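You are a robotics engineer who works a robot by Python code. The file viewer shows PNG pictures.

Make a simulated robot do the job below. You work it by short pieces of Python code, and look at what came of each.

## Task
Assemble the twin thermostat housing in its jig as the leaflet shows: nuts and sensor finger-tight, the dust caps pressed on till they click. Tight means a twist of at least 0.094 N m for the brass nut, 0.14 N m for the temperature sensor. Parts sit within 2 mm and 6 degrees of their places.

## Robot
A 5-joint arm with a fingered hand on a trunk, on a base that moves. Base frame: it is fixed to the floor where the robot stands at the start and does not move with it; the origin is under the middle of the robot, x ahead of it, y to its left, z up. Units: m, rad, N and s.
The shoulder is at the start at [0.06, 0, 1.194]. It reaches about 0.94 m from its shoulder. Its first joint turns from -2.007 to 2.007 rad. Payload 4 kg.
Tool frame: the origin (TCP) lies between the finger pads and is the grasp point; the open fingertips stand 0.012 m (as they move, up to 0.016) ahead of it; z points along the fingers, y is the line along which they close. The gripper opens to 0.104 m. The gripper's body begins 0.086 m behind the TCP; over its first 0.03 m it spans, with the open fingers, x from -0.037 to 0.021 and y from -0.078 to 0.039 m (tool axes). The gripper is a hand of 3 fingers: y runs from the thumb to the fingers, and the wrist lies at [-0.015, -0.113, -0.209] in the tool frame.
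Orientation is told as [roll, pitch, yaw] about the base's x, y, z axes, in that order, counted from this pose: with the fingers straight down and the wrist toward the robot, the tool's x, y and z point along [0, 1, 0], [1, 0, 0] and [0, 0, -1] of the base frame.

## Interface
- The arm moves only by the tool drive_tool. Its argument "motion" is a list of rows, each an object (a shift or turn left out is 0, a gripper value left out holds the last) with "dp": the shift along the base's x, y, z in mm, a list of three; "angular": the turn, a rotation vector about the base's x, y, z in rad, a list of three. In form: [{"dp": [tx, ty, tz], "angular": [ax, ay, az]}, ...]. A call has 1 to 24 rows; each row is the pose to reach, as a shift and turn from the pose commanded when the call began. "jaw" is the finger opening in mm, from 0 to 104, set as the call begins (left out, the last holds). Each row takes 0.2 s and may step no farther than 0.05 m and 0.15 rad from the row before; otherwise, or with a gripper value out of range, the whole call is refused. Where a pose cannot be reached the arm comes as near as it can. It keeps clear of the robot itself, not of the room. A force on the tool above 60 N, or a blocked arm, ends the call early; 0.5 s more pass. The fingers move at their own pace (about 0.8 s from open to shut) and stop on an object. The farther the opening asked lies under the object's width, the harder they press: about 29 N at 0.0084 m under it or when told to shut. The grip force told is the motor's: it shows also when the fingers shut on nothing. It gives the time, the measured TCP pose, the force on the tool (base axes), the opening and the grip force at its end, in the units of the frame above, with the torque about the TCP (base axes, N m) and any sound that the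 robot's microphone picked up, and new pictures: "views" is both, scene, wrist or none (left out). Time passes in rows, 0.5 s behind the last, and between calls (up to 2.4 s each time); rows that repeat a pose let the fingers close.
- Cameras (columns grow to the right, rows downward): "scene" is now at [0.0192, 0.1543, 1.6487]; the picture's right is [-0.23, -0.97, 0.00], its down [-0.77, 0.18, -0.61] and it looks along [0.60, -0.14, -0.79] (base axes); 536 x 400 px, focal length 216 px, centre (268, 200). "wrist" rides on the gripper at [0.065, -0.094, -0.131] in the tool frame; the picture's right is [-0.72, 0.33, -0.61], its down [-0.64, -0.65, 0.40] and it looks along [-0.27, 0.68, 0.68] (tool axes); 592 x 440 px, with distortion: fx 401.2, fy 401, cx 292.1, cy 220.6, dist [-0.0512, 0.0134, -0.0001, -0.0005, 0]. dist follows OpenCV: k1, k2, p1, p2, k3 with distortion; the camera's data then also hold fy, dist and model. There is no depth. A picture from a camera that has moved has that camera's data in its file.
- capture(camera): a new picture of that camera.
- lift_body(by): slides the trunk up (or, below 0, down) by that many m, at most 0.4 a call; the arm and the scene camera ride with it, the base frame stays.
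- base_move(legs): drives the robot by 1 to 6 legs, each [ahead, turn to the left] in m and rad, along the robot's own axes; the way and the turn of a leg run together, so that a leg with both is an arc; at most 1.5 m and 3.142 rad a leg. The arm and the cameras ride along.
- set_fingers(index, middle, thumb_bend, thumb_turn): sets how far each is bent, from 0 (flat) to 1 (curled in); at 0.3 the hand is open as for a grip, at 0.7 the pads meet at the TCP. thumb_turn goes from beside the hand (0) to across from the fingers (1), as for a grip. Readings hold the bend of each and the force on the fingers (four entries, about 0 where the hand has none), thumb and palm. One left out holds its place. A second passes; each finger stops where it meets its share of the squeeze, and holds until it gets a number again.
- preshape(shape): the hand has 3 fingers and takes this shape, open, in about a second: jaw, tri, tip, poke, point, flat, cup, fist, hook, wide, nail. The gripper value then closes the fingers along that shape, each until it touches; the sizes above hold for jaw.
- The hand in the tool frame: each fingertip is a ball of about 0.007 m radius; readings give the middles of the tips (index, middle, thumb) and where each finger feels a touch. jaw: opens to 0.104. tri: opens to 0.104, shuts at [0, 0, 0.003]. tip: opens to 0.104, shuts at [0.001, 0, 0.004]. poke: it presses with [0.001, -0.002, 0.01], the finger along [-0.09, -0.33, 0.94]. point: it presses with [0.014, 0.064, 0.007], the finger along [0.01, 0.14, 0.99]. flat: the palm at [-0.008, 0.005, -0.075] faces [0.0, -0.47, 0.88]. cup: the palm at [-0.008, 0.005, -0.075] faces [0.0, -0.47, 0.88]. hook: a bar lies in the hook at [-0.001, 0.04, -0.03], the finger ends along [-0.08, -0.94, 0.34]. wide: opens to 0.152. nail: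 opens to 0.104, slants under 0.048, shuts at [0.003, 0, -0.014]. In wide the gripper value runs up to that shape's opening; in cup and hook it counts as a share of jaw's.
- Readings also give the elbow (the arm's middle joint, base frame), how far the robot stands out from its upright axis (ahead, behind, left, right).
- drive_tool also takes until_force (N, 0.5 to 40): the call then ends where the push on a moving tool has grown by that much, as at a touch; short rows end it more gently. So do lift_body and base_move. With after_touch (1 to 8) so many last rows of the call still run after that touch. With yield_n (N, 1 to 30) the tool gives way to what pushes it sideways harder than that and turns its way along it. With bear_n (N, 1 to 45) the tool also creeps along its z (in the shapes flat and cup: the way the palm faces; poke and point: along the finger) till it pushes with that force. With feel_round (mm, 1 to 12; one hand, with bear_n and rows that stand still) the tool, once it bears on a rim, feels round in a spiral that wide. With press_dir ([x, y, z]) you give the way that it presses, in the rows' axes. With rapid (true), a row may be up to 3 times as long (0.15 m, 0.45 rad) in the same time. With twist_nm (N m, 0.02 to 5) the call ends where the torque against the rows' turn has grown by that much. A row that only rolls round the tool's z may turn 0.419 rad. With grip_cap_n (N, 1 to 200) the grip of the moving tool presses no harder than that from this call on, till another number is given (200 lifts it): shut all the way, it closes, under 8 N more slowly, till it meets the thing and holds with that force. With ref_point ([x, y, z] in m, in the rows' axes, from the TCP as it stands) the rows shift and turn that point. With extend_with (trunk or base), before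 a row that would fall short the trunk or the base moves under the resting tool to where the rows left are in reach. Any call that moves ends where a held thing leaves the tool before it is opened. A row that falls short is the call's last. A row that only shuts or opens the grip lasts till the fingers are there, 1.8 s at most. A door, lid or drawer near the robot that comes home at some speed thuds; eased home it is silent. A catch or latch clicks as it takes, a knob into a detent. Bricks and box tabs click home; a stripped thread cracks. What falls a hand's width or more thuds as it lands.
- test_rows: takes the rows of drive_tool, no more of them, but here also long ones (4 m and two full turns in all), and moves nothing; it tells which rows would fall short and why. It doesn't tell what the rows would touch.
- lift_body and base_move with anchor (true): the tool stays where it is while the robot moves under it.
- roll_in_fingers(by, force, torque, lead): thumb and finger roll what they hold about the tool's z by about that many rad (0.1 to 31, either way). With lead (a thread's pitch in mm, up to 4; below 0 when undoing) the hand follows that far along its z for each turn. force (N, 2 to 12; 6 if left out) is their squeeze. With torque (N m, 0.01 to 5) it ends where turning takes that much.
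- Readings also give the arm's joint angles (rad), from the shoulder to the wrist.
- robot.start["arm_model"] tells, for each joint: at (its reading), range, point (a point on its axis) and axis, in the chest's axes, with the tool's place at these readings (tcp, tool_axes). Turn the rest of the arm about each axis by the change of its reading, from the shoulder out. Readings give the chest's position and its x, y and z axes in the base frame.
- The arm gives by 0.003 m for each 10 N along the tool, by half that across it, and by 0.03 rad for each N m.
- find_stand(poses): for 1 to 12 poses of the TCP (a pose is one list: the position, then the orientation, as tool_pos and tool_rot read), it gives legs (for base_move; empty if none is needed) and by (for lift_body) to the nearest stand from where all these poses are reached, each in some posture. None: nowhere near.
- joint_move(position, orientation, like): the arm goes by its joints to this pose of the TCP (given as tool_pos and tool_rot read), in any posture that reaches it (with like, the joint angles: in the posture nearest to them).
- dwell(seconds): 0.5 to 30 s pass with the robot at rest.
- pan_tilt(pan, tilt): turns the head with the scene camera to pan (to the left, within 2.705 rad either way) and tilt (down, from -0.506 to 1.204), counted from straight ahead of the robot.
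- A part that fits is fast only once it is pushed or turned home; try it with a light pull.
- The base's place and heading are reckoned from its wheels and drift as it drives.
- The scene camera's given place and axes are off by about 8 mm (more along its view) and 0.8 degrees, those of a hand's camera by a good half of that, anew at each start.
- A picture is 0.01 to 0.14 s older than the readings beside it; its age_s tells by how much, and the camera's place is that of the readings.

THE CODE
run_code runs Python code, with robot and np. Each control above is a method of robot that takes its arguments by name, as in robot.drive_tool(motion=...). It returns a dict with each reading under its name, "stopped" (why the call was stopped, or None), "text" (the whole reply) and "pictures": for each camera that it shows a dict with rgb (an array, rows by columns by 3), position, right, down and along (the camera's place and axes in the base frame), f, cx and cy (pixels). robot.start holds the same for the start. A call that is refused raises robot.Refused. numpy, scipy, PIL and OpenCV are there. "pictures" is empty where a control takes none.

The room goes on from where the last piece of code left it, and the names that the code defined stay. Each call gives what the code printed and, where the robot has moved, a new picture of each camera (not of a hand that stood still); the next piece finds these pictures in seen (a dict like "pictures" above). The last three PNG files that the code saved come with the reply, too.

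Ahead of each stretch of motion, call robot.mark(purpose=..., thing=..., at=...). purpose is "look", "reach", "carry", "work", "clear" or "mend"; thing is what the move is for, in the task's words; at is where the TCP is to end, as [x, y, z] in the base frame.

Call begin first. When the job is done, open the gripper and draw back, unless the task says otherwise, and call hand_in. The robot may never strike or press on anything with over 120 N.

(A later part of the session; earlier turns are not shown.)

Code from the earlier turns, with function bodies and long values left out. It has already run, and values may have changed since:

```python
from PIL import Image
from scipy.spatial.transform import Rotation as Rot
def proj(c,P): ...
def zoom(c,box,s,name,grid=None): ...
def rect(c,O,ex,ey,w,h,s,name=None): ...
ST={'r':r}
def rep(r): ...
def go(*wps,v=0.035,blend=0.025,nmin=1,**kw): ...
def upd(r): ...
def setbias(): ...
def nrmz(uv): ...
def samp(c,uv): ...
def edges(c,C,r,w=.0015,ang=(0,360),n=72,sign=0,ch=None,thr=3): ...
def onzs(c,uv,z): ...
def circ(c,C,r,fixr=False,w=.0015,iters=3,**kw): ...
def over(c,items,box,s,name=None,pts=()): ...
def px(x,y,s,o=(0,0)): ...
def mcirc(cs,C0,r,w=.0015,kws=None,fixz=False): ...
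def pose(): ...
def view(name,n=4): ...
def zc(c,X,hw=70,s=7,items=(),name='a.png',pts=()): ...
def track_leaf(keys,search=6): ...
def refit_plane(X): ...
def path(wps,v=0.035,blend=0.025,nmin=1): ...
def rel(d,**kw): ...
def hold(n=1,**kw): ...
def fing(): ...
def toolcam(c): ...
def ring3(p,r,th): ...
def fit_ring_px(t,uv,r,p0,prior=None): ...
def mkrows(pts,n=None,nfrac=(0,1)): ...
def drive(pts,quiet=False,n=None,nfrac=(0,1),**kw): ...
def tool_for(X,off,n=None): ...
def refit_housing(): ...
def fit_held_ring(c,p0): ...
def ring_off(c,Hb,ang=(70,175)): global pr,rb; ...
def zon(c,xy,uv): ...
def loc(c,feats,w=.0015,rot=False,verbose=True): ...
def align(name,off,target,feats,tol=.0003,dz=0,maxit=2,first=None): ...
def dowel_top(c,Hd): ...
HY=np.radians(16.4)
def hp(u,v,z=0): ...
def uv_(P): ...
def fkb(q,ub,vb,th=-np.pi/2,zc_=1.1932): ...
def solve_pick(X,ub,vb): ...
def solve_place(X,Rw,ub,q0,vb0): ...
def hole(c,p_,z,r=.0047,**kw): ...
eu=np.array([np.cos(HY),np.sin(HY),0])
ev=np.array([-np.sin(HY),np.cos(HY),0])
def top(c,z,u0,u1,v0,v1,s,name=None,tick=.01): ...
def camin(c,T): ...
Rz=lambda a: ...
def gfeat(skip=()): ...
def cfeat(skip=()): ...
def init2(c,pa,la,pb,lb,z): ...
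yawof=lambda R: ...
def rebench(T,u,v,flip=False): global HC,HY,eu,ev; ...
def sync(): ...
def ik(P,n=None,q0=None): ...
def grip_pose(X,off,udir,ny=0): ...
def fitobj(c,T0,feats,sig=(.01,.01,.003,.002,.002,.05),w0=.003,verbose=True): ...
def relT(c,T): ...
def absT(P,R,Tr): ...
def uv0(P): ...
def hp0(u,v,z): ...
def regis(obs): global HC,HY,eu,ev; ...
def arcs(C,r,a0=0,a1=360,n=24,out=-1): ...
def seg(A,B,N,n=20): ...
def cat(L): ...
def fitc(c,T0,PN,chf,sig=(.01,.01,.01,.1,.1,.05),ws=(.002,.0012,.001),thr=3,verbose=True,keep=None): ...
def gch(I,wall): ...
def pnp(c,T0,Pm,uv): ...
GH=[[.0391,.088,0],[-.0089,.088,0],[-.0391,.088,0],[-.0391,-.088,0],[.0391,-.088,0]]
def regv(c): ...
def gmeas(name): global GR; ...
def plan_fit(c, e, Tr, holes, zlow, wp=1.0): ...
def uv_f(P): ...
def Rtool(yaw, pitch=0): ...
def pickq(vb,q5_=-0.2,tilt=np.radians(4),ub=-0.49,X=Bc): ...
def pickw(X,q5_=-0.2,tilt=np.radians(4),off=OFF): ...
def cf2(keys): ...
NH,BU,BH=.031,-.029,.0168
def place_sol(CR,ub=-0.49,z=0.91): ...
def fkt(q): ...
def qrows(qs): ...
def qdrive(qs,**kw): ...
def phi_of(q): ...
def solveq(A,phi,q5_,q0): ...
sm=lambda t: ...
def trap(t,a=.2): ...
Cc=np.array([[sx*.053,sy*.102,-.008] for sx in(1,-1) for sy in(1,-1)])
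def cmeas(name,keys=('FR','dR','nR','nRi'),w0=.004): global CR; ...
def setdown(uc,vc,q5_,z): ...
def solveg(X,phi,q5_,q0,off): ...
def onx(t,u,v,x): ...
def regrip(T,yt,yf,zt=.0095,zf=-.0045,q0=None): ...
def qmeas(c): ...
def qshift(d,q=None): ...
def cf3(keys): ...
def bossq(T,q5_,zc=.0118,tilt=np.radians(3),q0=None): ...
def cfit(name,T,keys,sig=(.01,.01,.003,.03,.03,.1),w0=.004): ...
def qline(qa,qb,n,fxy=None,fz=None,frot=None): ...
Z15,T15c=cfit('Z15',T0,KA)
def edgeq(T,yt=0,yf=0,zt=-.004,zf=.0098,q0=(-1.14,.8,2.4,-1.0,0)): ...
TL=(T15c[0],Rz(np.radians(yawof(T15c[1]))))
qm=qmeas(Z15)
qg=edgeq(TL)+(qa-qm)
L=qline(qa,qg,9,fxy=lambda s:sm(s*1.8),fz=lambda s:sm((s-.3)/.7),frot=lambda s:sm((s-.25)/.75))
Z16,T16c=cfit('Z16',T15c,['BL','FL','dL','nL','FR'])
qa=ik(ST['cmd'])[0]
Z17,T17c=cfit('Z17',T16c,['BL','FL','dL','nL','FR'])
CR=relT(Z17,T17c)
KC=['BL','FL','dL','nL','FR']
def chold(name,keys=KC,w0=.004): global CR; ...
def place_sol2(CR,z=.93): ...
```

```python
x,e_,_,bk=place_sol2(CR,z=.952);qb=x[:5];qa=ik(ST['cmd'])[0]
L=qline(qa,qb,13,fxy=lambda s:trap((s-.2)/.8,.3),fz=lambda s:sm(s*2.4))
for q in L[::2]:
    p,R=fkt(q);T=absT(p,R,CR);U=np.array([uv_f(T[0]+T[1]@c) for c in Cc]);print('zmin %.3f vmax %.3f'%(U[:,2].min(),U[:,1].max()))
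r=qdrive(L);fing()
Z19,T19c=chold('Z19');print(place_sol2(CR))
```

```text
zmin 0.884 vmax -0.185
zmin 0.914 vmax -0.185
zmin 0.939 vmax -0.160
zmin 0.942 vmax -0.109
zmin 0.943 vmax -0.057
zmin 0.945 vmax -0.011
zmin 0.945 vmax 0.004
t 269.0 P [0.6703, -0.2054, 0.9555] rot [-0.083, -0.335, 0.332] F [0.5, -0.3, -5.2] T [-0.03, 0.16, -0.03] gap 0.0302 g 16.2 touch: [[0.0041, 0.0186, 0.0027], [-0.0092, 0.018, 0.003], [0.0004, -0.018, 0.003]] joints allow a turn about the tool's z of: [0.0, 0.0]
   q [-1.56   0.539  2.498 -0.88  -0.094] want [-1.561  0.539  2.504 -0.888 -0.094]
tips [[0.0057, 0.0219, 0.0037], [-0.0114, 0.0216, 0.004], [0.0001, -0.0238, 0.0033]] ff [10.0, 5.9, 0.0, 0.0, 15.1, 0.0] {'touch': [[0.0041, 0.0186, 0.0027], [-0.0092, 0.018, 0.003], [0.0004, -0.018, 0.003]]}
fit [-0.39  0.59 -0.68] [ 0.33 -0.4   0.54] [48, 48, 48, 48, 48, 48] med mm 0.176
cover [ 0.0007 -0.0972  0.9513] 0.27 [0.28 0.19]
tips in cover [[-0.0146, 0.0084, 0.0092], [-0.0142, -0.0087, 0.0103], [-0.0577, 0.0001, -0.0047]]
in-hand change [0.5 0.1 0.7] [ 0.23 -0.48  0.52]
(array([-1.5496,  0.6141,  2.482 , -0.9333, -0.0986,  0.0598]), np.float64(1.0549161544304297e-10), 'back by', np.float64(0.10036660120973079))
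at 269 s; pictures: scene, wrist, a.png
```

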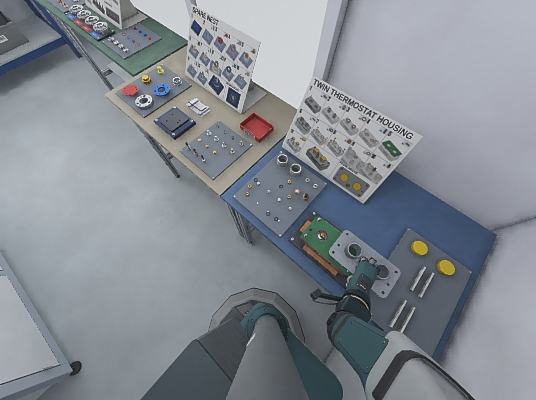

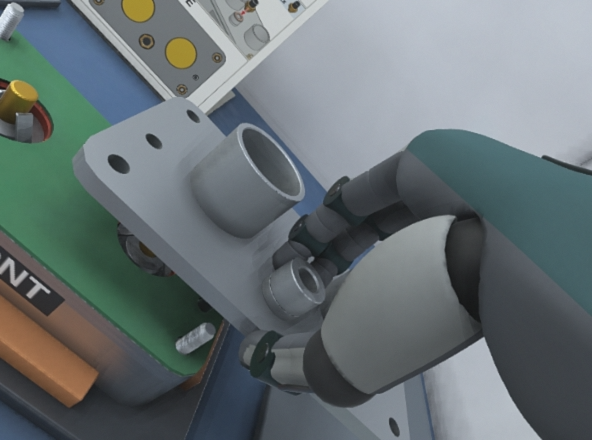

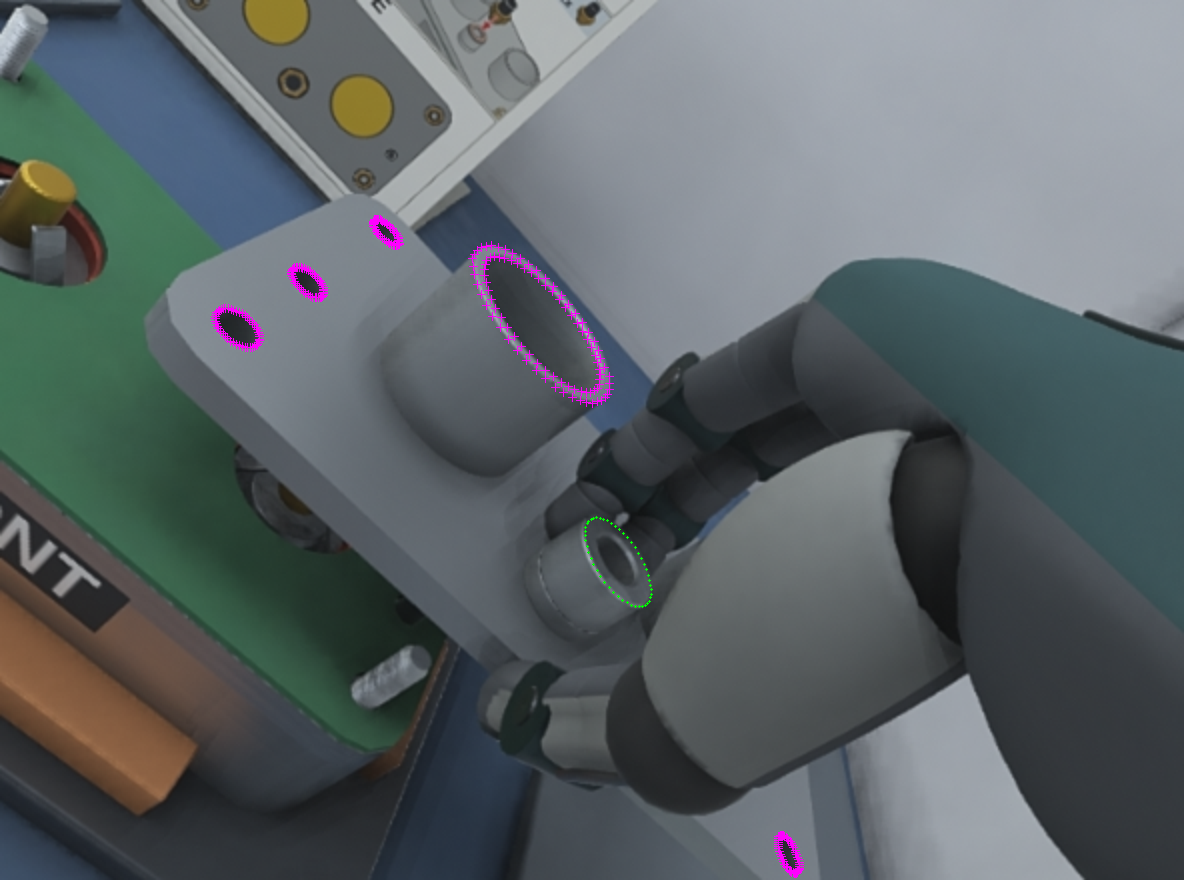

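```python
r=upd(robot.base_move(legs=[[-0.099,0]]));rep(r);sync();print(r['robot x, y, heading']);fing()
Z20,T20c=chold('Z20');zoom(Z20,(0,0,592,440),2,'b.png',grid=50)
print(regv(Z20))
```

```text
t 270.6 P [0.6458, -0.1092, 0.9576] rot [-0.082, -0.336, 0.332] F [0.9, -0.4, -6.3] T [-0.03, 0.16, -0.02] gap 0.0297 g 15.5 touch: [[0.004, 0.0173, 0.0031], [-0.0098, 0.0173, 0.0031], [-0.0012, -0.0182, 0.004]]
[0.1868, -0.1781, -1.309]
tips [[0.0057, 0.0219, 0.0037], [-0.0114, 0.0216, 0.004], [-0.0007, -0.0223, 0.0032]] ff [9.5, 5.6, 0.1, 0.1, 14.3, 0.0] {'touch': [[0.004, 0.0173, 0.0031], [-0.0098, 0.0173, 0.0031], [-0.0012, -0.0182, 0.004]]}
fit [-0.92  0.09 -0.16] [ 0.24 -0.19  1.25] [48, 48, 48, 48, 48, 48] med mm 0.138
cover [0.0005 0.003  0.9509] 1.57 [0.46 0.42]
tips in cover [[-0.014, 0.0082, 0.0093], [-0.014, -0.0089, 0.0103], [-0.056, 0.0002, -0.0039]]
in-hand change [ 0.5 -0.3 -0.1] [ 0.19 -0.23  1.25]
[]
at 271 s; pictures: scene, wrist, a.png, b.png
```

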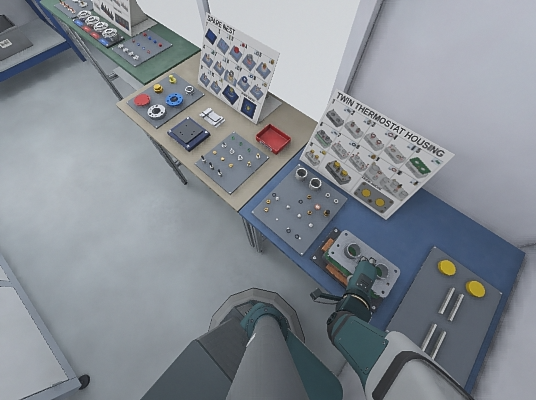

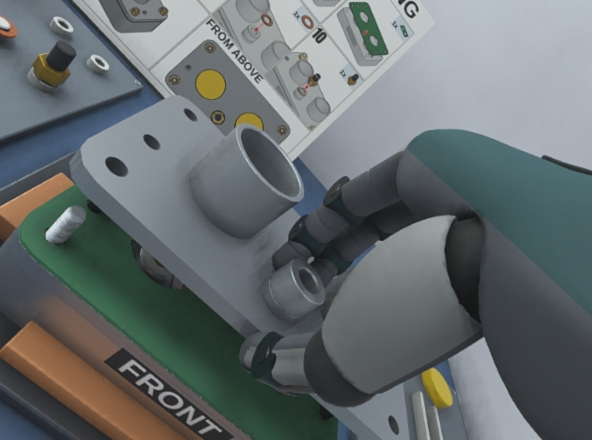

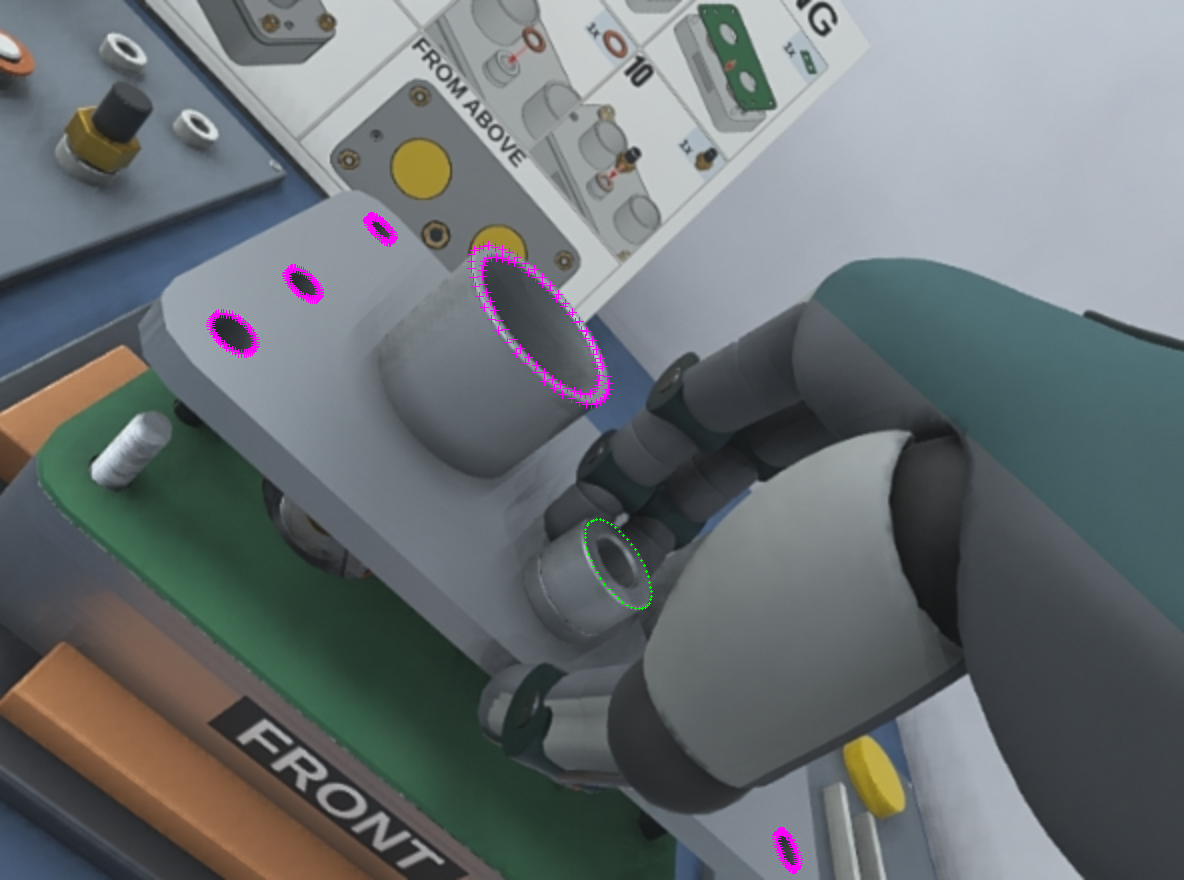

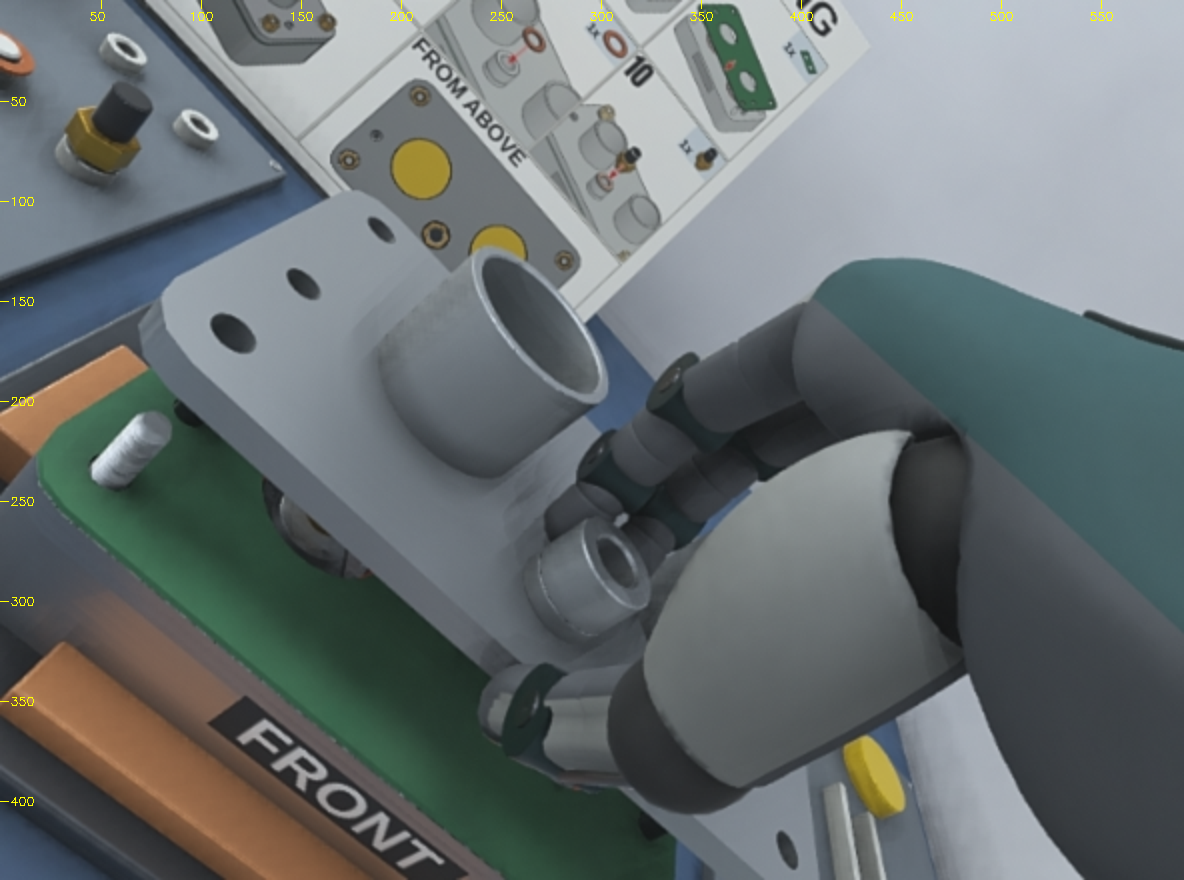

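```python
its=[(hp(-.0391,.088,.0202),.003),(hp(-.0391,.088,.002),.004),(hp(-.0089,.088,.002),.004,(255,255,0)),(hp(-.0089,-.088,.002),.004,(255,255,0))]
gl=np.array([hp(-.053,v,.002) for v in np.linspace(-.08,.088,30)]+[hp(u,.102,.002) for u in np.linspace(-.039,0,8)])
over(Z20,its,(10,170,130,290),8,'a.png',pts=proj(Z20,gl));over(Z20,its,(130,320,360,440),5,'b.png',pts=proj(Z20,gl))
CM=cat([arcs([.0391,.088,0],.0045),arcs([-.0391,.088,0],.0045),arcs([-.0391,-.088,0],.0045),arcs([-.0089,.088,0],.0042),
        seg([-.038,.102,0],[.038,.102,0],[0,1,0]),seg([-.053,.087,0],[-.053,.012,0],[-1,0,0],20),seg([-.053,-.035,0],[-.053,-.06,0],[-1,0,0],8),seg([-.03,-.102,0],[-.01,-.102,0],[0,-1,0],6)])
def cch(I,wall): return I.mean(1)
T20b,E=fitc(Z20,T20c,CM,cch,thr=2);print(uv_(T20b[0]),yawof(T20b[1])-np.degrees(HY),np.degrees(T20b[1][2,:2]))
over(Z20,[(T20b[0]+T20b[1]@[0,.046,NH],.022)],(60,80,420,440),3,'c.png',pts=proj(camin(Z20,T20b),CM[0]))
```

```text
fitc [ 0.73  0.05 -0.36] [-0.31 -0.49 -0.58] 143 med px 0.078
[0.0013 0.0029 0.9506] 0.9991038116773634 [ 0.8421 -0.0229]
at 271 s; pictures: a.png, b.png, c.png
```

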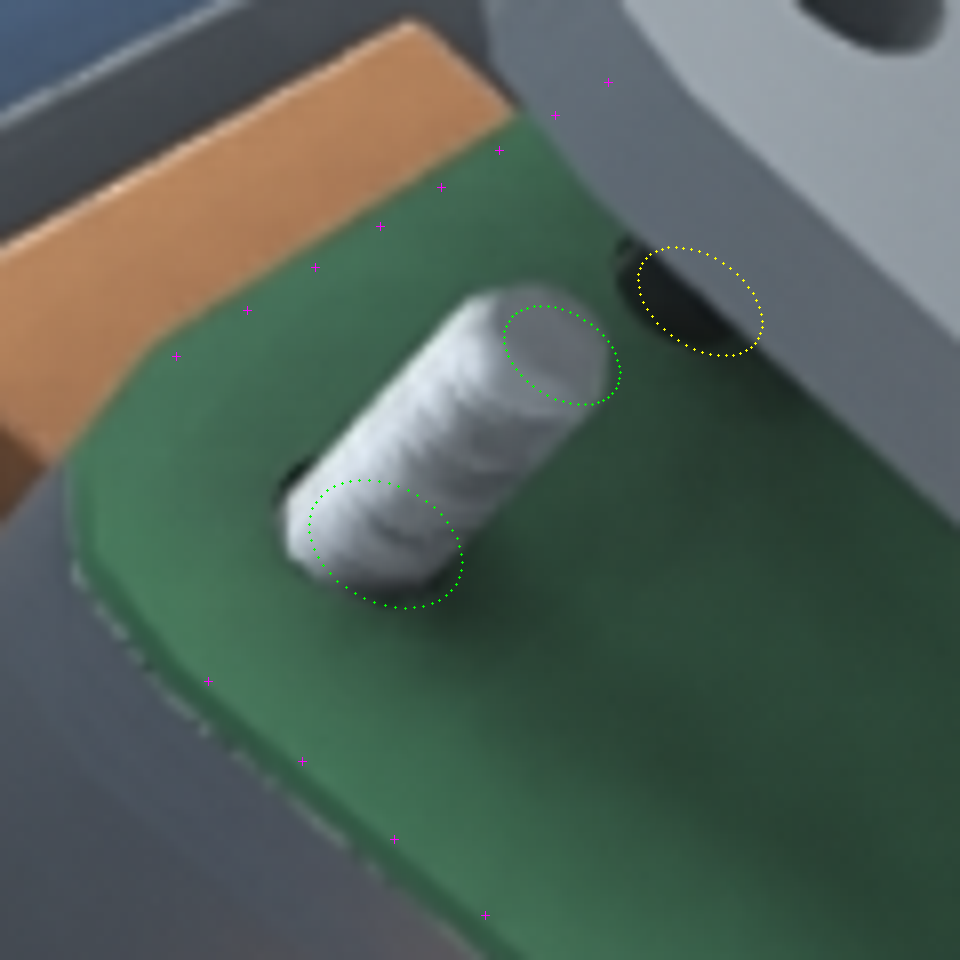

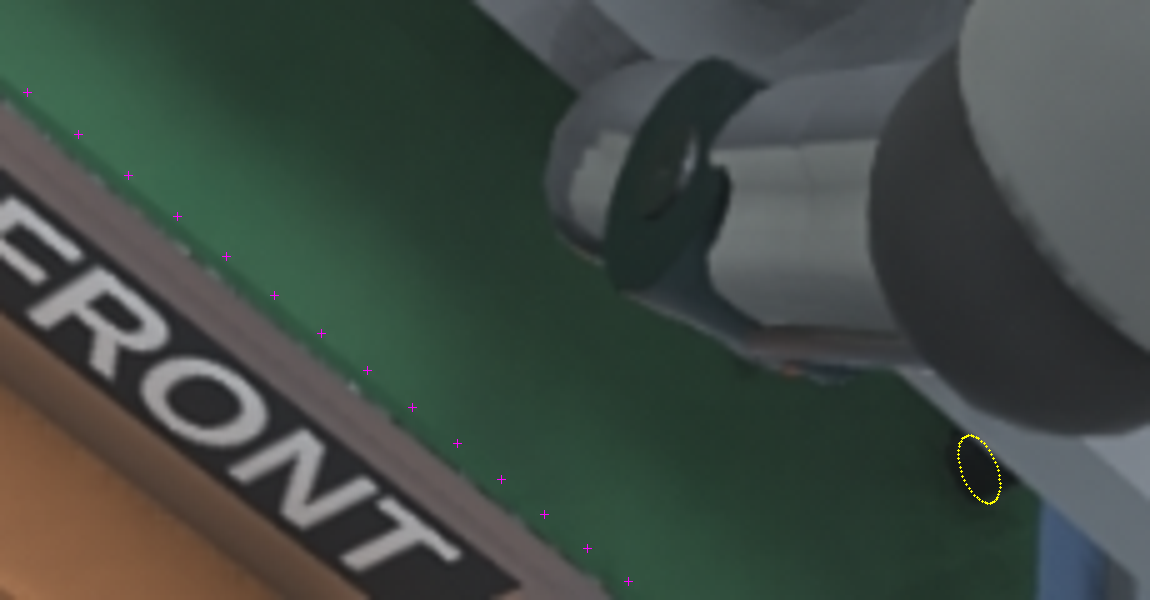

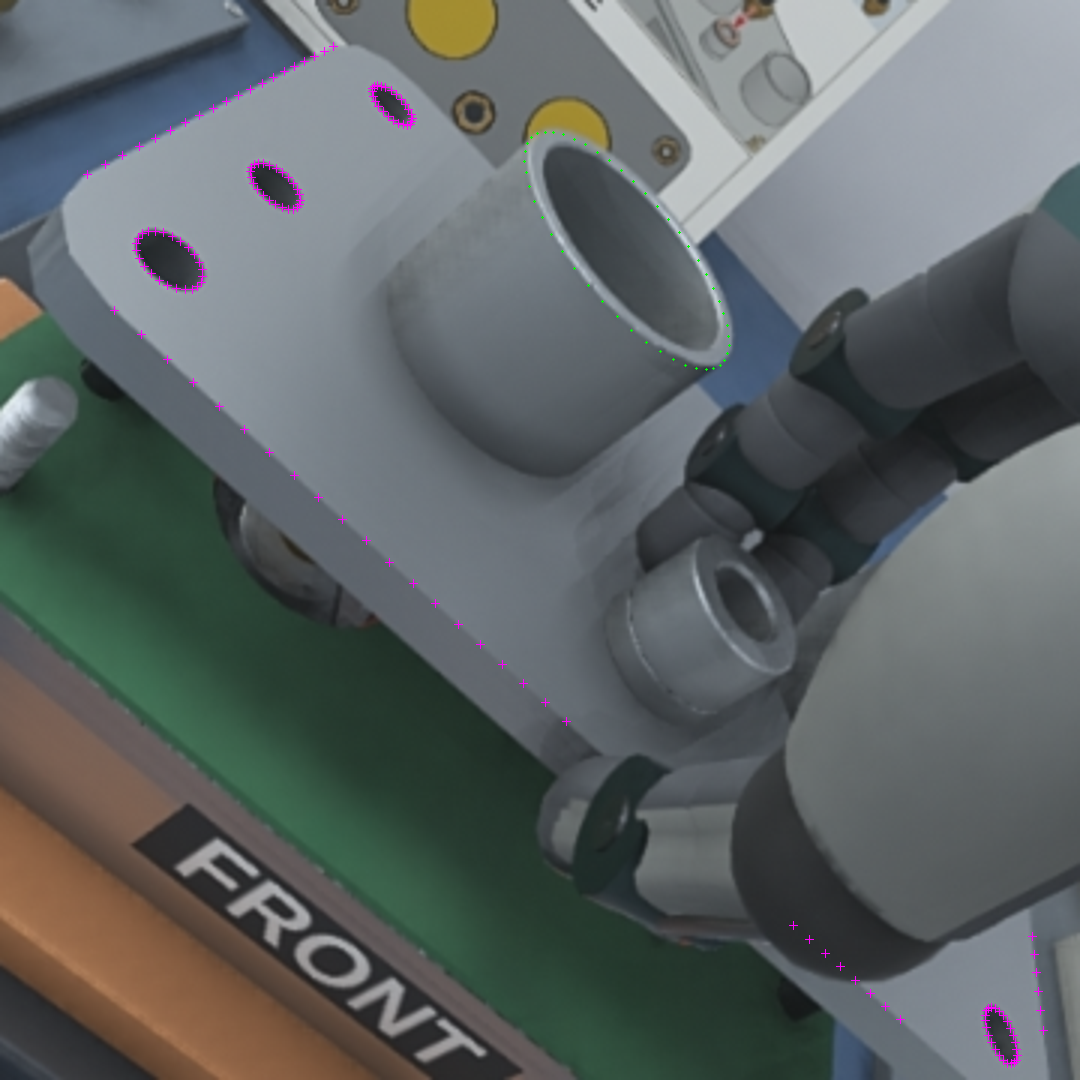

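```python
HM=cat([seg([-.053,.086,0],[-.053,-.04,0],[-1,0,0],40),seg([-.037,.102,0],[-.012,.102,0],[0,1,0],20),seg([-.03,-.102,0],[-.012,-.102,0],[0,-1,0],8)])
def hch(I,wall): return I[:,1]-.5*I[:,0] if wall>.35 else I[:,1]-.6*I[:,0]-.4*I[:,2]
def both(c,Tc0,show=True):
    global CR
    Tc,E=fitc(c,Tc0,CM,cch,thr=2,ws=(.003,.002,.0012,.001));n=relT(c,Tc)
    print('in-hand change',((n[0]-CR[0])*1000).round(1),np.degrees(Rot.from_matrix(CR[1].T@n[1]).as_rotvec()).round(2));CR=n
    Th,E2=fitc(c,(hp(0,0,.002),Rz(HY)),HM,hch,sig=(.003,.003,.0004,.001,.001,.01),ws=(.003,.0015,.001),thr=1.5)
    e=np.array([Th[1].T@(Tc[0]+Tc[1]@(np.array(h)+[0,0,-.008])-Th[0])-[h[0],h[1],-.002] for h in GH]);print((e*1000).round(1))
    if show:
        its=[(Th[0]+Th[1]@[-.0391,.088,.0182],.003),(Th[0]+Th[1]@[-.0391,.088,0],.004)]
        a=over(c,its,(10,110,190,290),5,pts=np.r_[E2,E]);Image.fromarray(a).save('a.png')
    return Tc,Th,e
Tc,Th,e=both(Z20,T20b);print(uv_(Th[0]),yawof(Th[1])-np.degrees(HY))
```

```text
fitc [ 0.  0. -0.] [-0. -0. -0.] 143 med px 0.078
in-hand change [-0.1  0.6  0.6] [-0.45 -0.38 -0.57]
fitc [-1.03  0.78 -0.6 ] [ 0.06  0.   -0.66] 62 med px 0.278
[[-0.4  3.  43.6]
 [-0.4  1.6 42.9]
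 [-0.4  0.7 42.5]
 [ 4.7  0.8 42.7]
 [ 4.7  3.1 43.8]]
[-0.0008  0.001   0.9014] -0.6584726850847051
at 271 s; pictures: a.png
```

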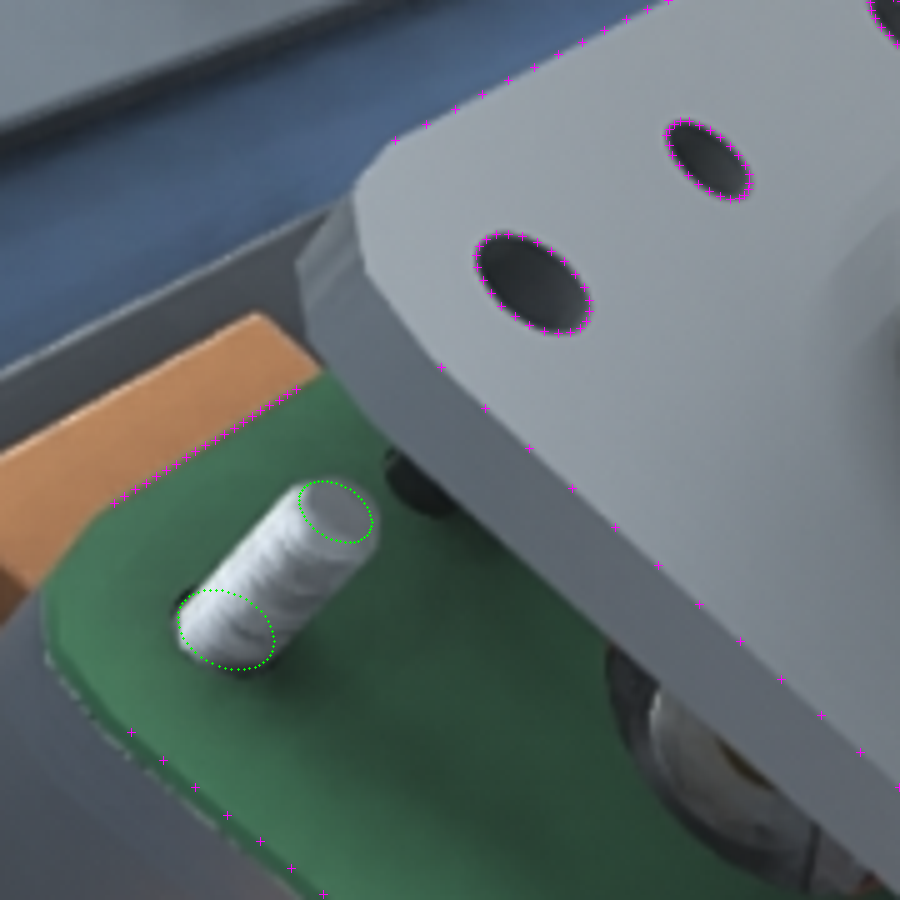

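```python
Th,E2=fitc(Z20,(hp(0,0,.002),Rz(HY)),HM,hch,sig=(.003,.003,.0004,.001,.001,.01),ws=(.003,.0015,.001),thr=1.5)
def strip(c,T,name,u0=-.060,u1=-.046):
    im=rect(c,T[0]+T[1]@[u1,.095,0],-T[1][:,1]*.6,-T[1][:,0]*.06,.24,(u1-u0)/.06,4000).copy()
    y=int((u1+.053)/.06*4000);im[y,::8]=(255,0,255);Image.fromarray(im).save(name)
strip(Z20,Th,'a.png');strip(Z20,(hp(0,0,.002),Rz(HY)),'b.png')
its=[(hp(su*.0391,sv*.088,z),r_) for su,sv in((1,1),(-1,-1)) for z,r_ in((.0202,.003),(.002,.004))]
Image.fromarray(np.hstack([over(Z19,its,(0,0,60,60),8),over(Z19,its,(165,305,225,365),8)])).save('c.png')
```

```text
fitc [-1.03  0.78 -0.6 ] [ 0.06  0.   -0.66] 62 med px 0.278
at 271 s; pictures: a.png, b.png, c.png
```

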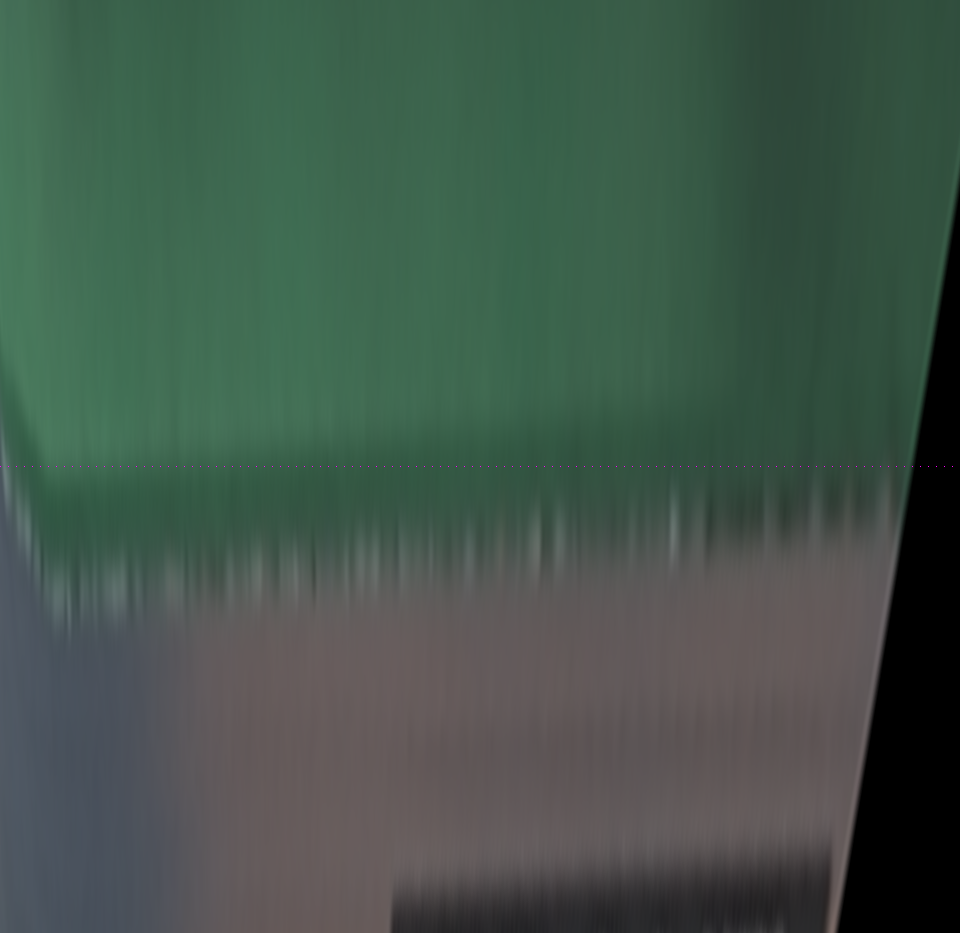

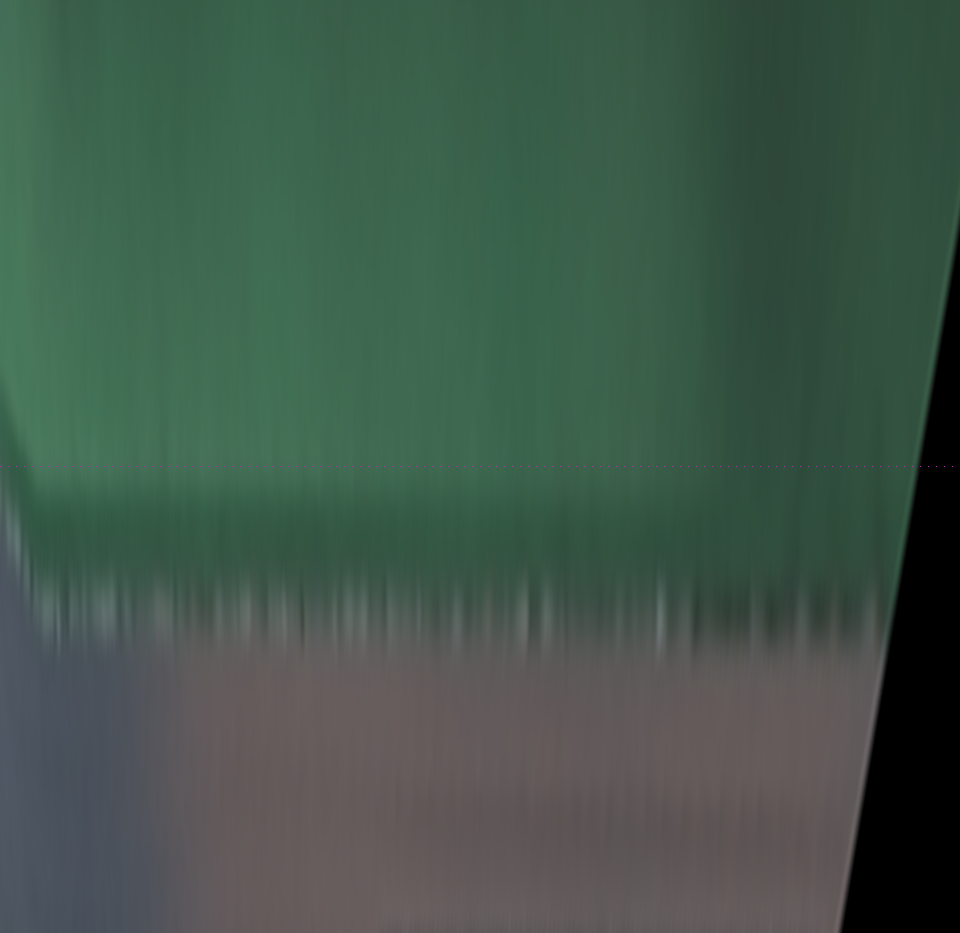

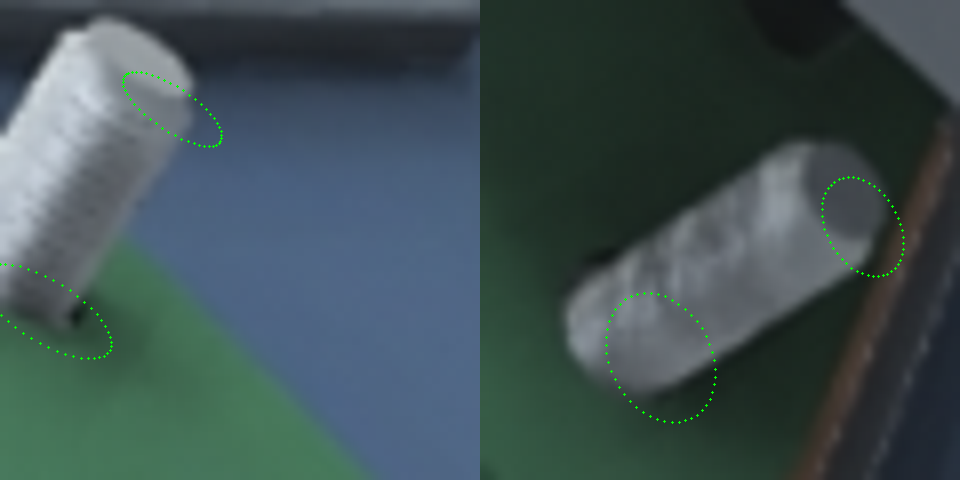

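```python
HM=cat([seg([-.053,.086,0],[-.053,0.0,0],[-1,0,0],30),seg([-.037,.102,0],[-.015,.102,0],[0,1,0],20)])
def hch(I,wall):
    if wall>.35:
        g=I[:,1]-I[:,0];k=np.argmax(g<.55*g[:6].mean());s=I[:,1].copy()
        if k>0: s[k:]=s[k]
        return s
    return I[:,1]-.8*I[:,0]
def both(c,Tc0,show=True):
    global CR
    Tc,E=fitc(c,Tc0,CM,cch,thr=2,ws=(.003,.002,.0012,.001));n=relT(c,Tc)
    print('in-hand change',((n[0]-CR[0])*1000).round(1),np.degrees(Rot.from_matrix(CR[1].T@n[1]).as_rotvec()).round(2));CR=n
    Th,E2=fitc(c,(hp(0,0,.002),Rz(HY)),HM,hch,sig=(.003,.003,.0002,.0005,.0005,.002),ws=(.0025,.0012,.0008),thr=1.5)
    e=np.array([Th[1].T@(Tc[0]+Tc[1]@(np.array(h)+[0,0,-.008])-Th[0])-[h[0],h[1],-.002] for h in GH]);print((e*1000).round(1))
    if show:
        its=[(Th[0]+Th[1]@[-.0391,.088,.0182],.003),(Th[0]+Th[1]@[-.0391,.088,0],.004)]
        a=over(c,its,(10,110,190,290),5,pts=np.r_[E2,E]);Image.fromarray(a).save('a.png')
    return Tc,Th,e
Tc,Th,e=both(Z20,T20b);print(uv_(Th[0]),yawof(Th[1])-np.degrees(HY));strip(Z20,Th,'b.png')
GHb=[[h[0],h[1],-.008] for h in GH]
P,n=plan_fit(Z20,e,CR,GHb,0.0232);print(P-ST['cmd'],n)
```

```text
fitc [ 0.  0. -0.] [-0. -0. -0.] 143 med px 0.078
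in-hand change [0. 0. 0.] [0. 0. 0.]
fitc [-0.76  0.98 -0.  ] [ 0.    0.   -0.05] 50 med px 0.043
[[ 0.2  2.4 43.1]
 [ 0.2  1.5 42.4]
 [ 0.3  1.  41.9]
 [ 3.5  1.  42. ]
 [ 3.5  2.4 43.2]]
[-0.0005  0.0011  0.902 ] -0.05024090215781385
dq [ 0.28  3.19 -0.86 -1.46  1.36] pred
 [[-0.  -0.  26.6]
 [ 0.  -0.  26.6]
 [ 0.  -0.  26.6]
 [ 0.   0.  23.2]
 [-0.   0.  23.2]]
[-0.0012 -0.0017 -0.0171] [ 0.0573 -0.3133  0.9479]
at 271 s; pictures: a.png, b.png
```

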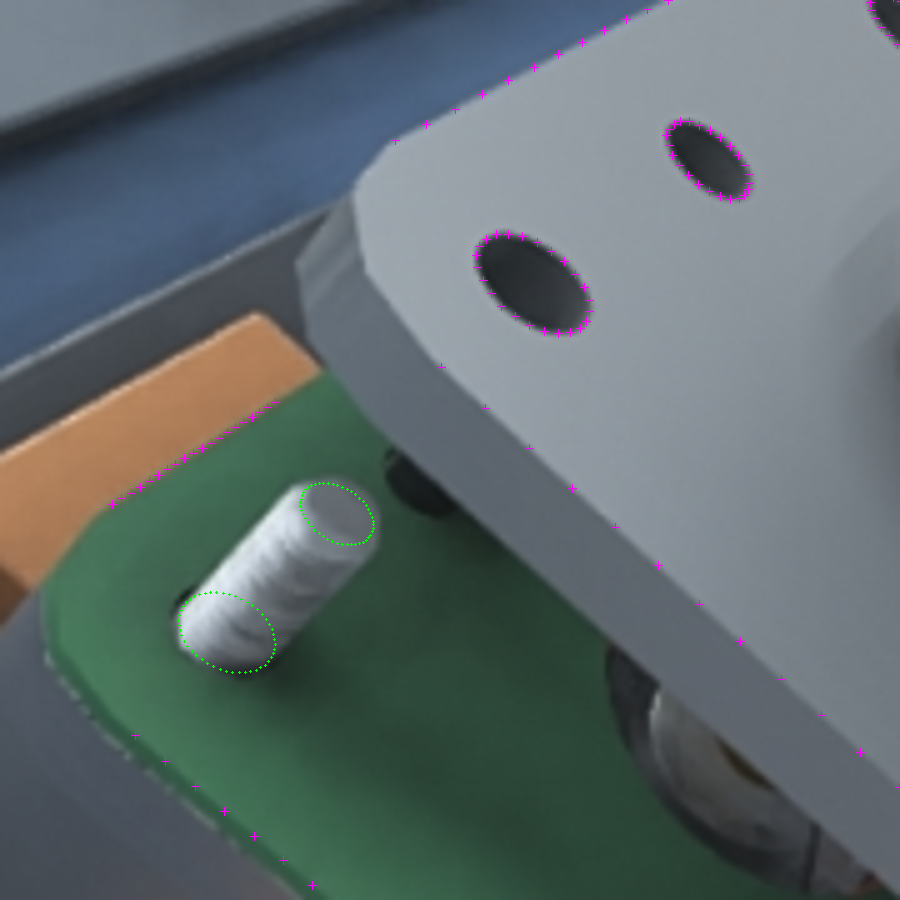

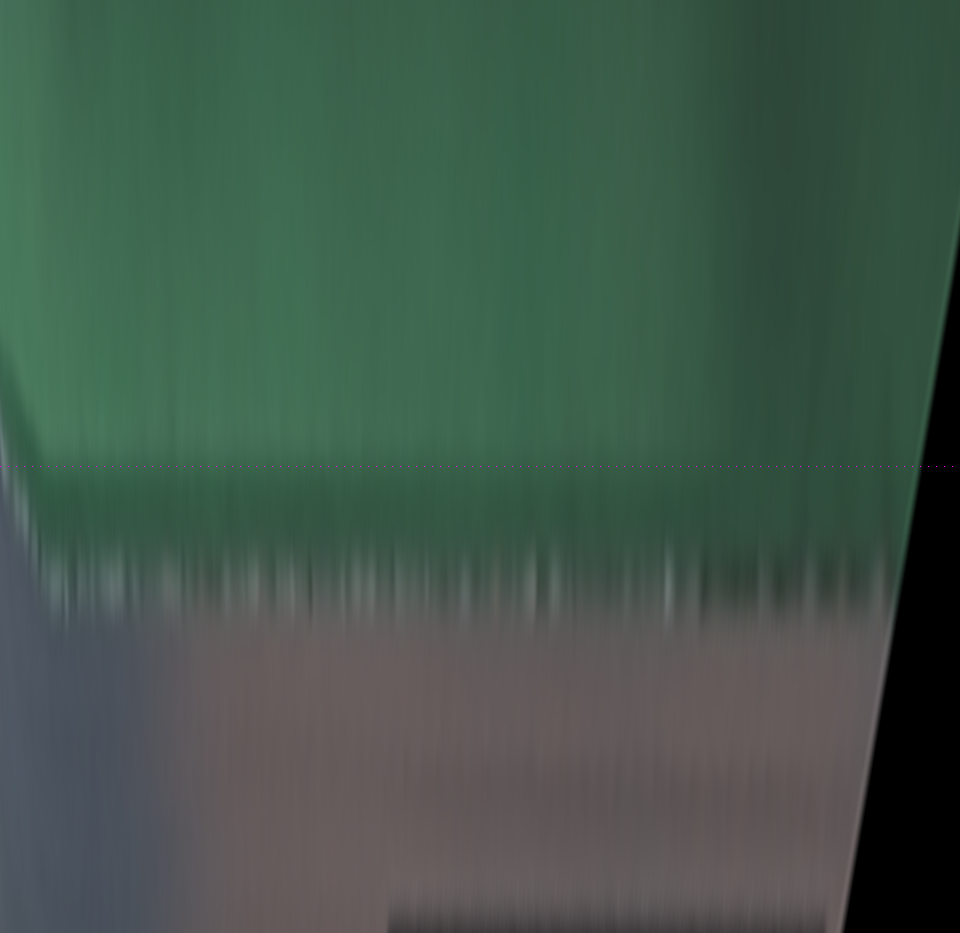

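```python
r=go(P,n=n,v=0.005)
Z21=view('Z21');Tc,Th,e=both(Z21,absT(Z21['P'],Z21['R'],CR));fing()
```

```text
t 271.6 P [0.643, -0.1111, 0.9385] rot [-0.06, -0.319, 0.308] F [0.0, -0.3, -5.5] T [-0.04, 0.15, 0.01] gap 0.0297 g 16.0 touch: [[0.0045, 0.018, 0.0022], [-0.0091, 0.018, 0.0034], [-0.0003, -0.0182, 0.0044]] joints allow a turn about the tool's z of: [0.0, 0.0]
   fused [ 0.644  -0.1108  0.9392] err [ 0.1  0.2 -0.8]
fitc [ 0.02 -0.   -0.04] [0.15 0.03 0.02] 145 med px 0.087
in-hand change [-0.  0.  0.] [ 0.15 -0.01  0.02]
fitc [-1.08  1.63 -0.  ] [ 0.    0.   -0.01] 24 med px 0.112
[[ 0.3 -0.3 26.3]
 [ 0.3 -0.3 26.4]
 [ 0.3 -0.3 26.4]
 [ 0.4 -0.3 22.7]
 [ 0.4 -0.2 22.6]]
tips [[0.0057, 0.0219, 0.0037], [-0.0114, 0.0216, 0.004], [-0.0007, -0.0223, 0.0032]] ff [9.4, 5.7, 0.1, 0.1, 14.2, 0.0] {'touch': [[0.0045, 0.018, 0.0022], [-0.0091, 0.018, 0.0034], [-0.0003, -0.0182, 0.0044]]}
at 272 s; pictures: scene, wrist, a.png
```

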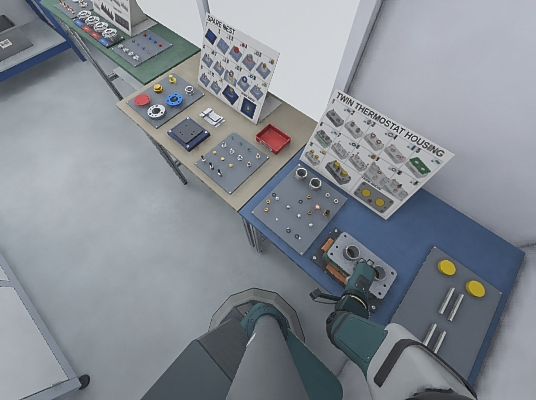

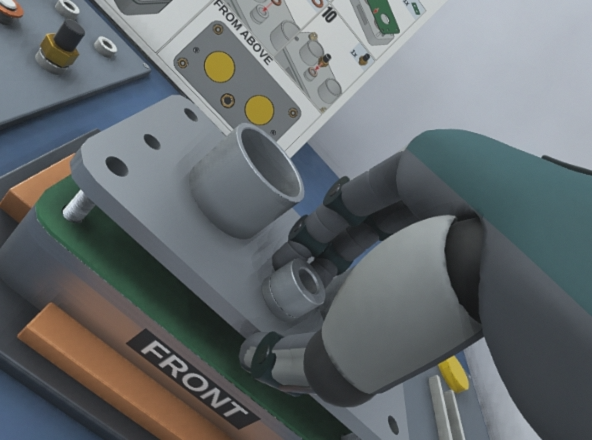

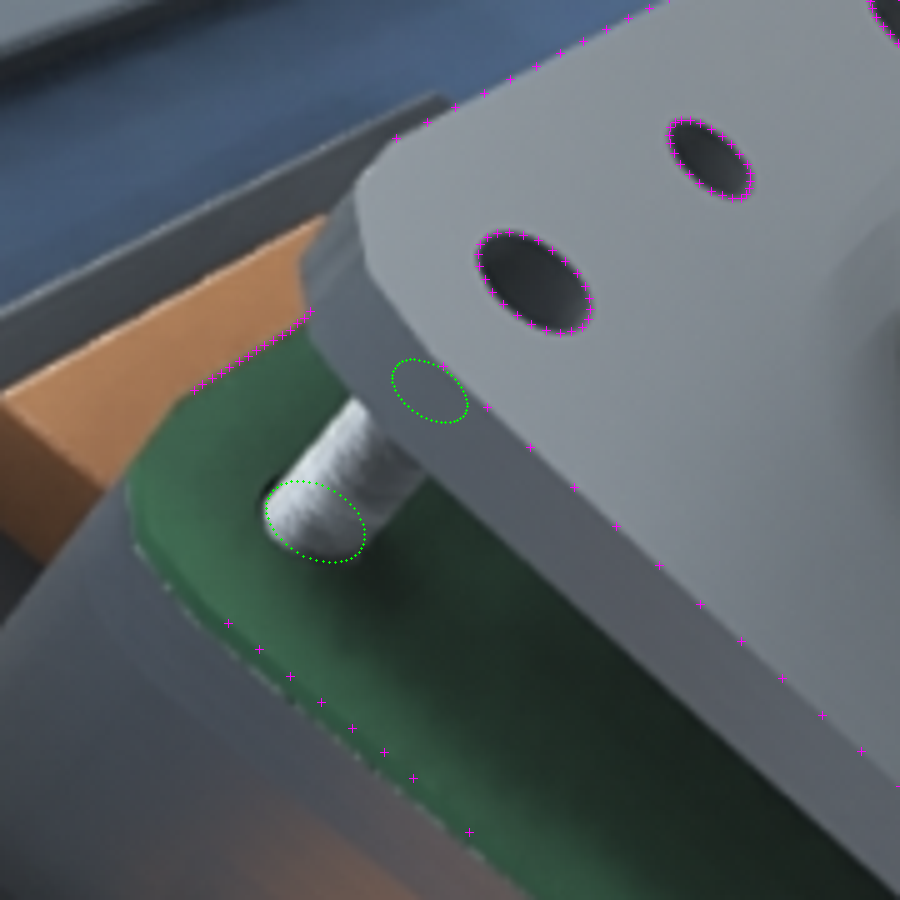

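```python
a=ST['cmd']-0.0002*eu+0.0002*ev
r=drive([a+[0,0,-.002*i] for i in range(1,12)],until_force=5.0)
Z22=view('Z22');Tc,E=fitc(Z22,absT(Z22['P'],Z22['R'],CR),CM,cch,thr=2,ws=(.004,.003,.002,.0012,.001));fing()
print((np.array([uv_f(Tc[0]+Tc[1]@np.array(h))-[h[0]-.0008,h[1]+.0014,.9] for h in GHb])*1000).round(1));over(Z22,[],(0,60,460,440),2.5,'a.png',pts=E)
```

```text
t 274.1 P [0.6426, -0.1105, 0.9177] rot [-0.061, -0.319, 0.311] F [-0.5, 0.4, -3.5] T [-0.09, 0.19, 0.04] gap 0.0296 g 15.6 touch: [[0.0038, 0.0176, 0.0026], [-0.0086, 0.0165, 0.0016], [0.0004, -0.0195, 0.0041]] joints allow a turn about the tool's z of: [0.0, 0.0]
   fused [ 0.6437 -0.1106  0.9181] err [-0.   0.3  0.1]
fitc [-0.3  -0.2  -0.02] [-0.07 -0.31 -0.34] 120 med px 0.139
tips [[0.0057, 0.0219, 0.0037], [-0.0108, 0.0213, 0.0037], [-0.0002, -0.0232, 0.003]] ff [9.2, 5.4, 0.0, 0.0, 14.9, 0.0] {'touch': [[0.0038, 0.0176, 0.0026], [-0.0086, 0.0165, 0.0016], [0.0004, -0.0195, 0.0041]]}
[[ 0.7  0.   4.9]
 [ 0.7  0.3  4.7]
 [ 0.7  0.4  4.6]
 [-0.1  0.4  1.4]
 [-0.1  0.1  1.7]]
at 274 s; pictures: scene, wrist, a.png
```

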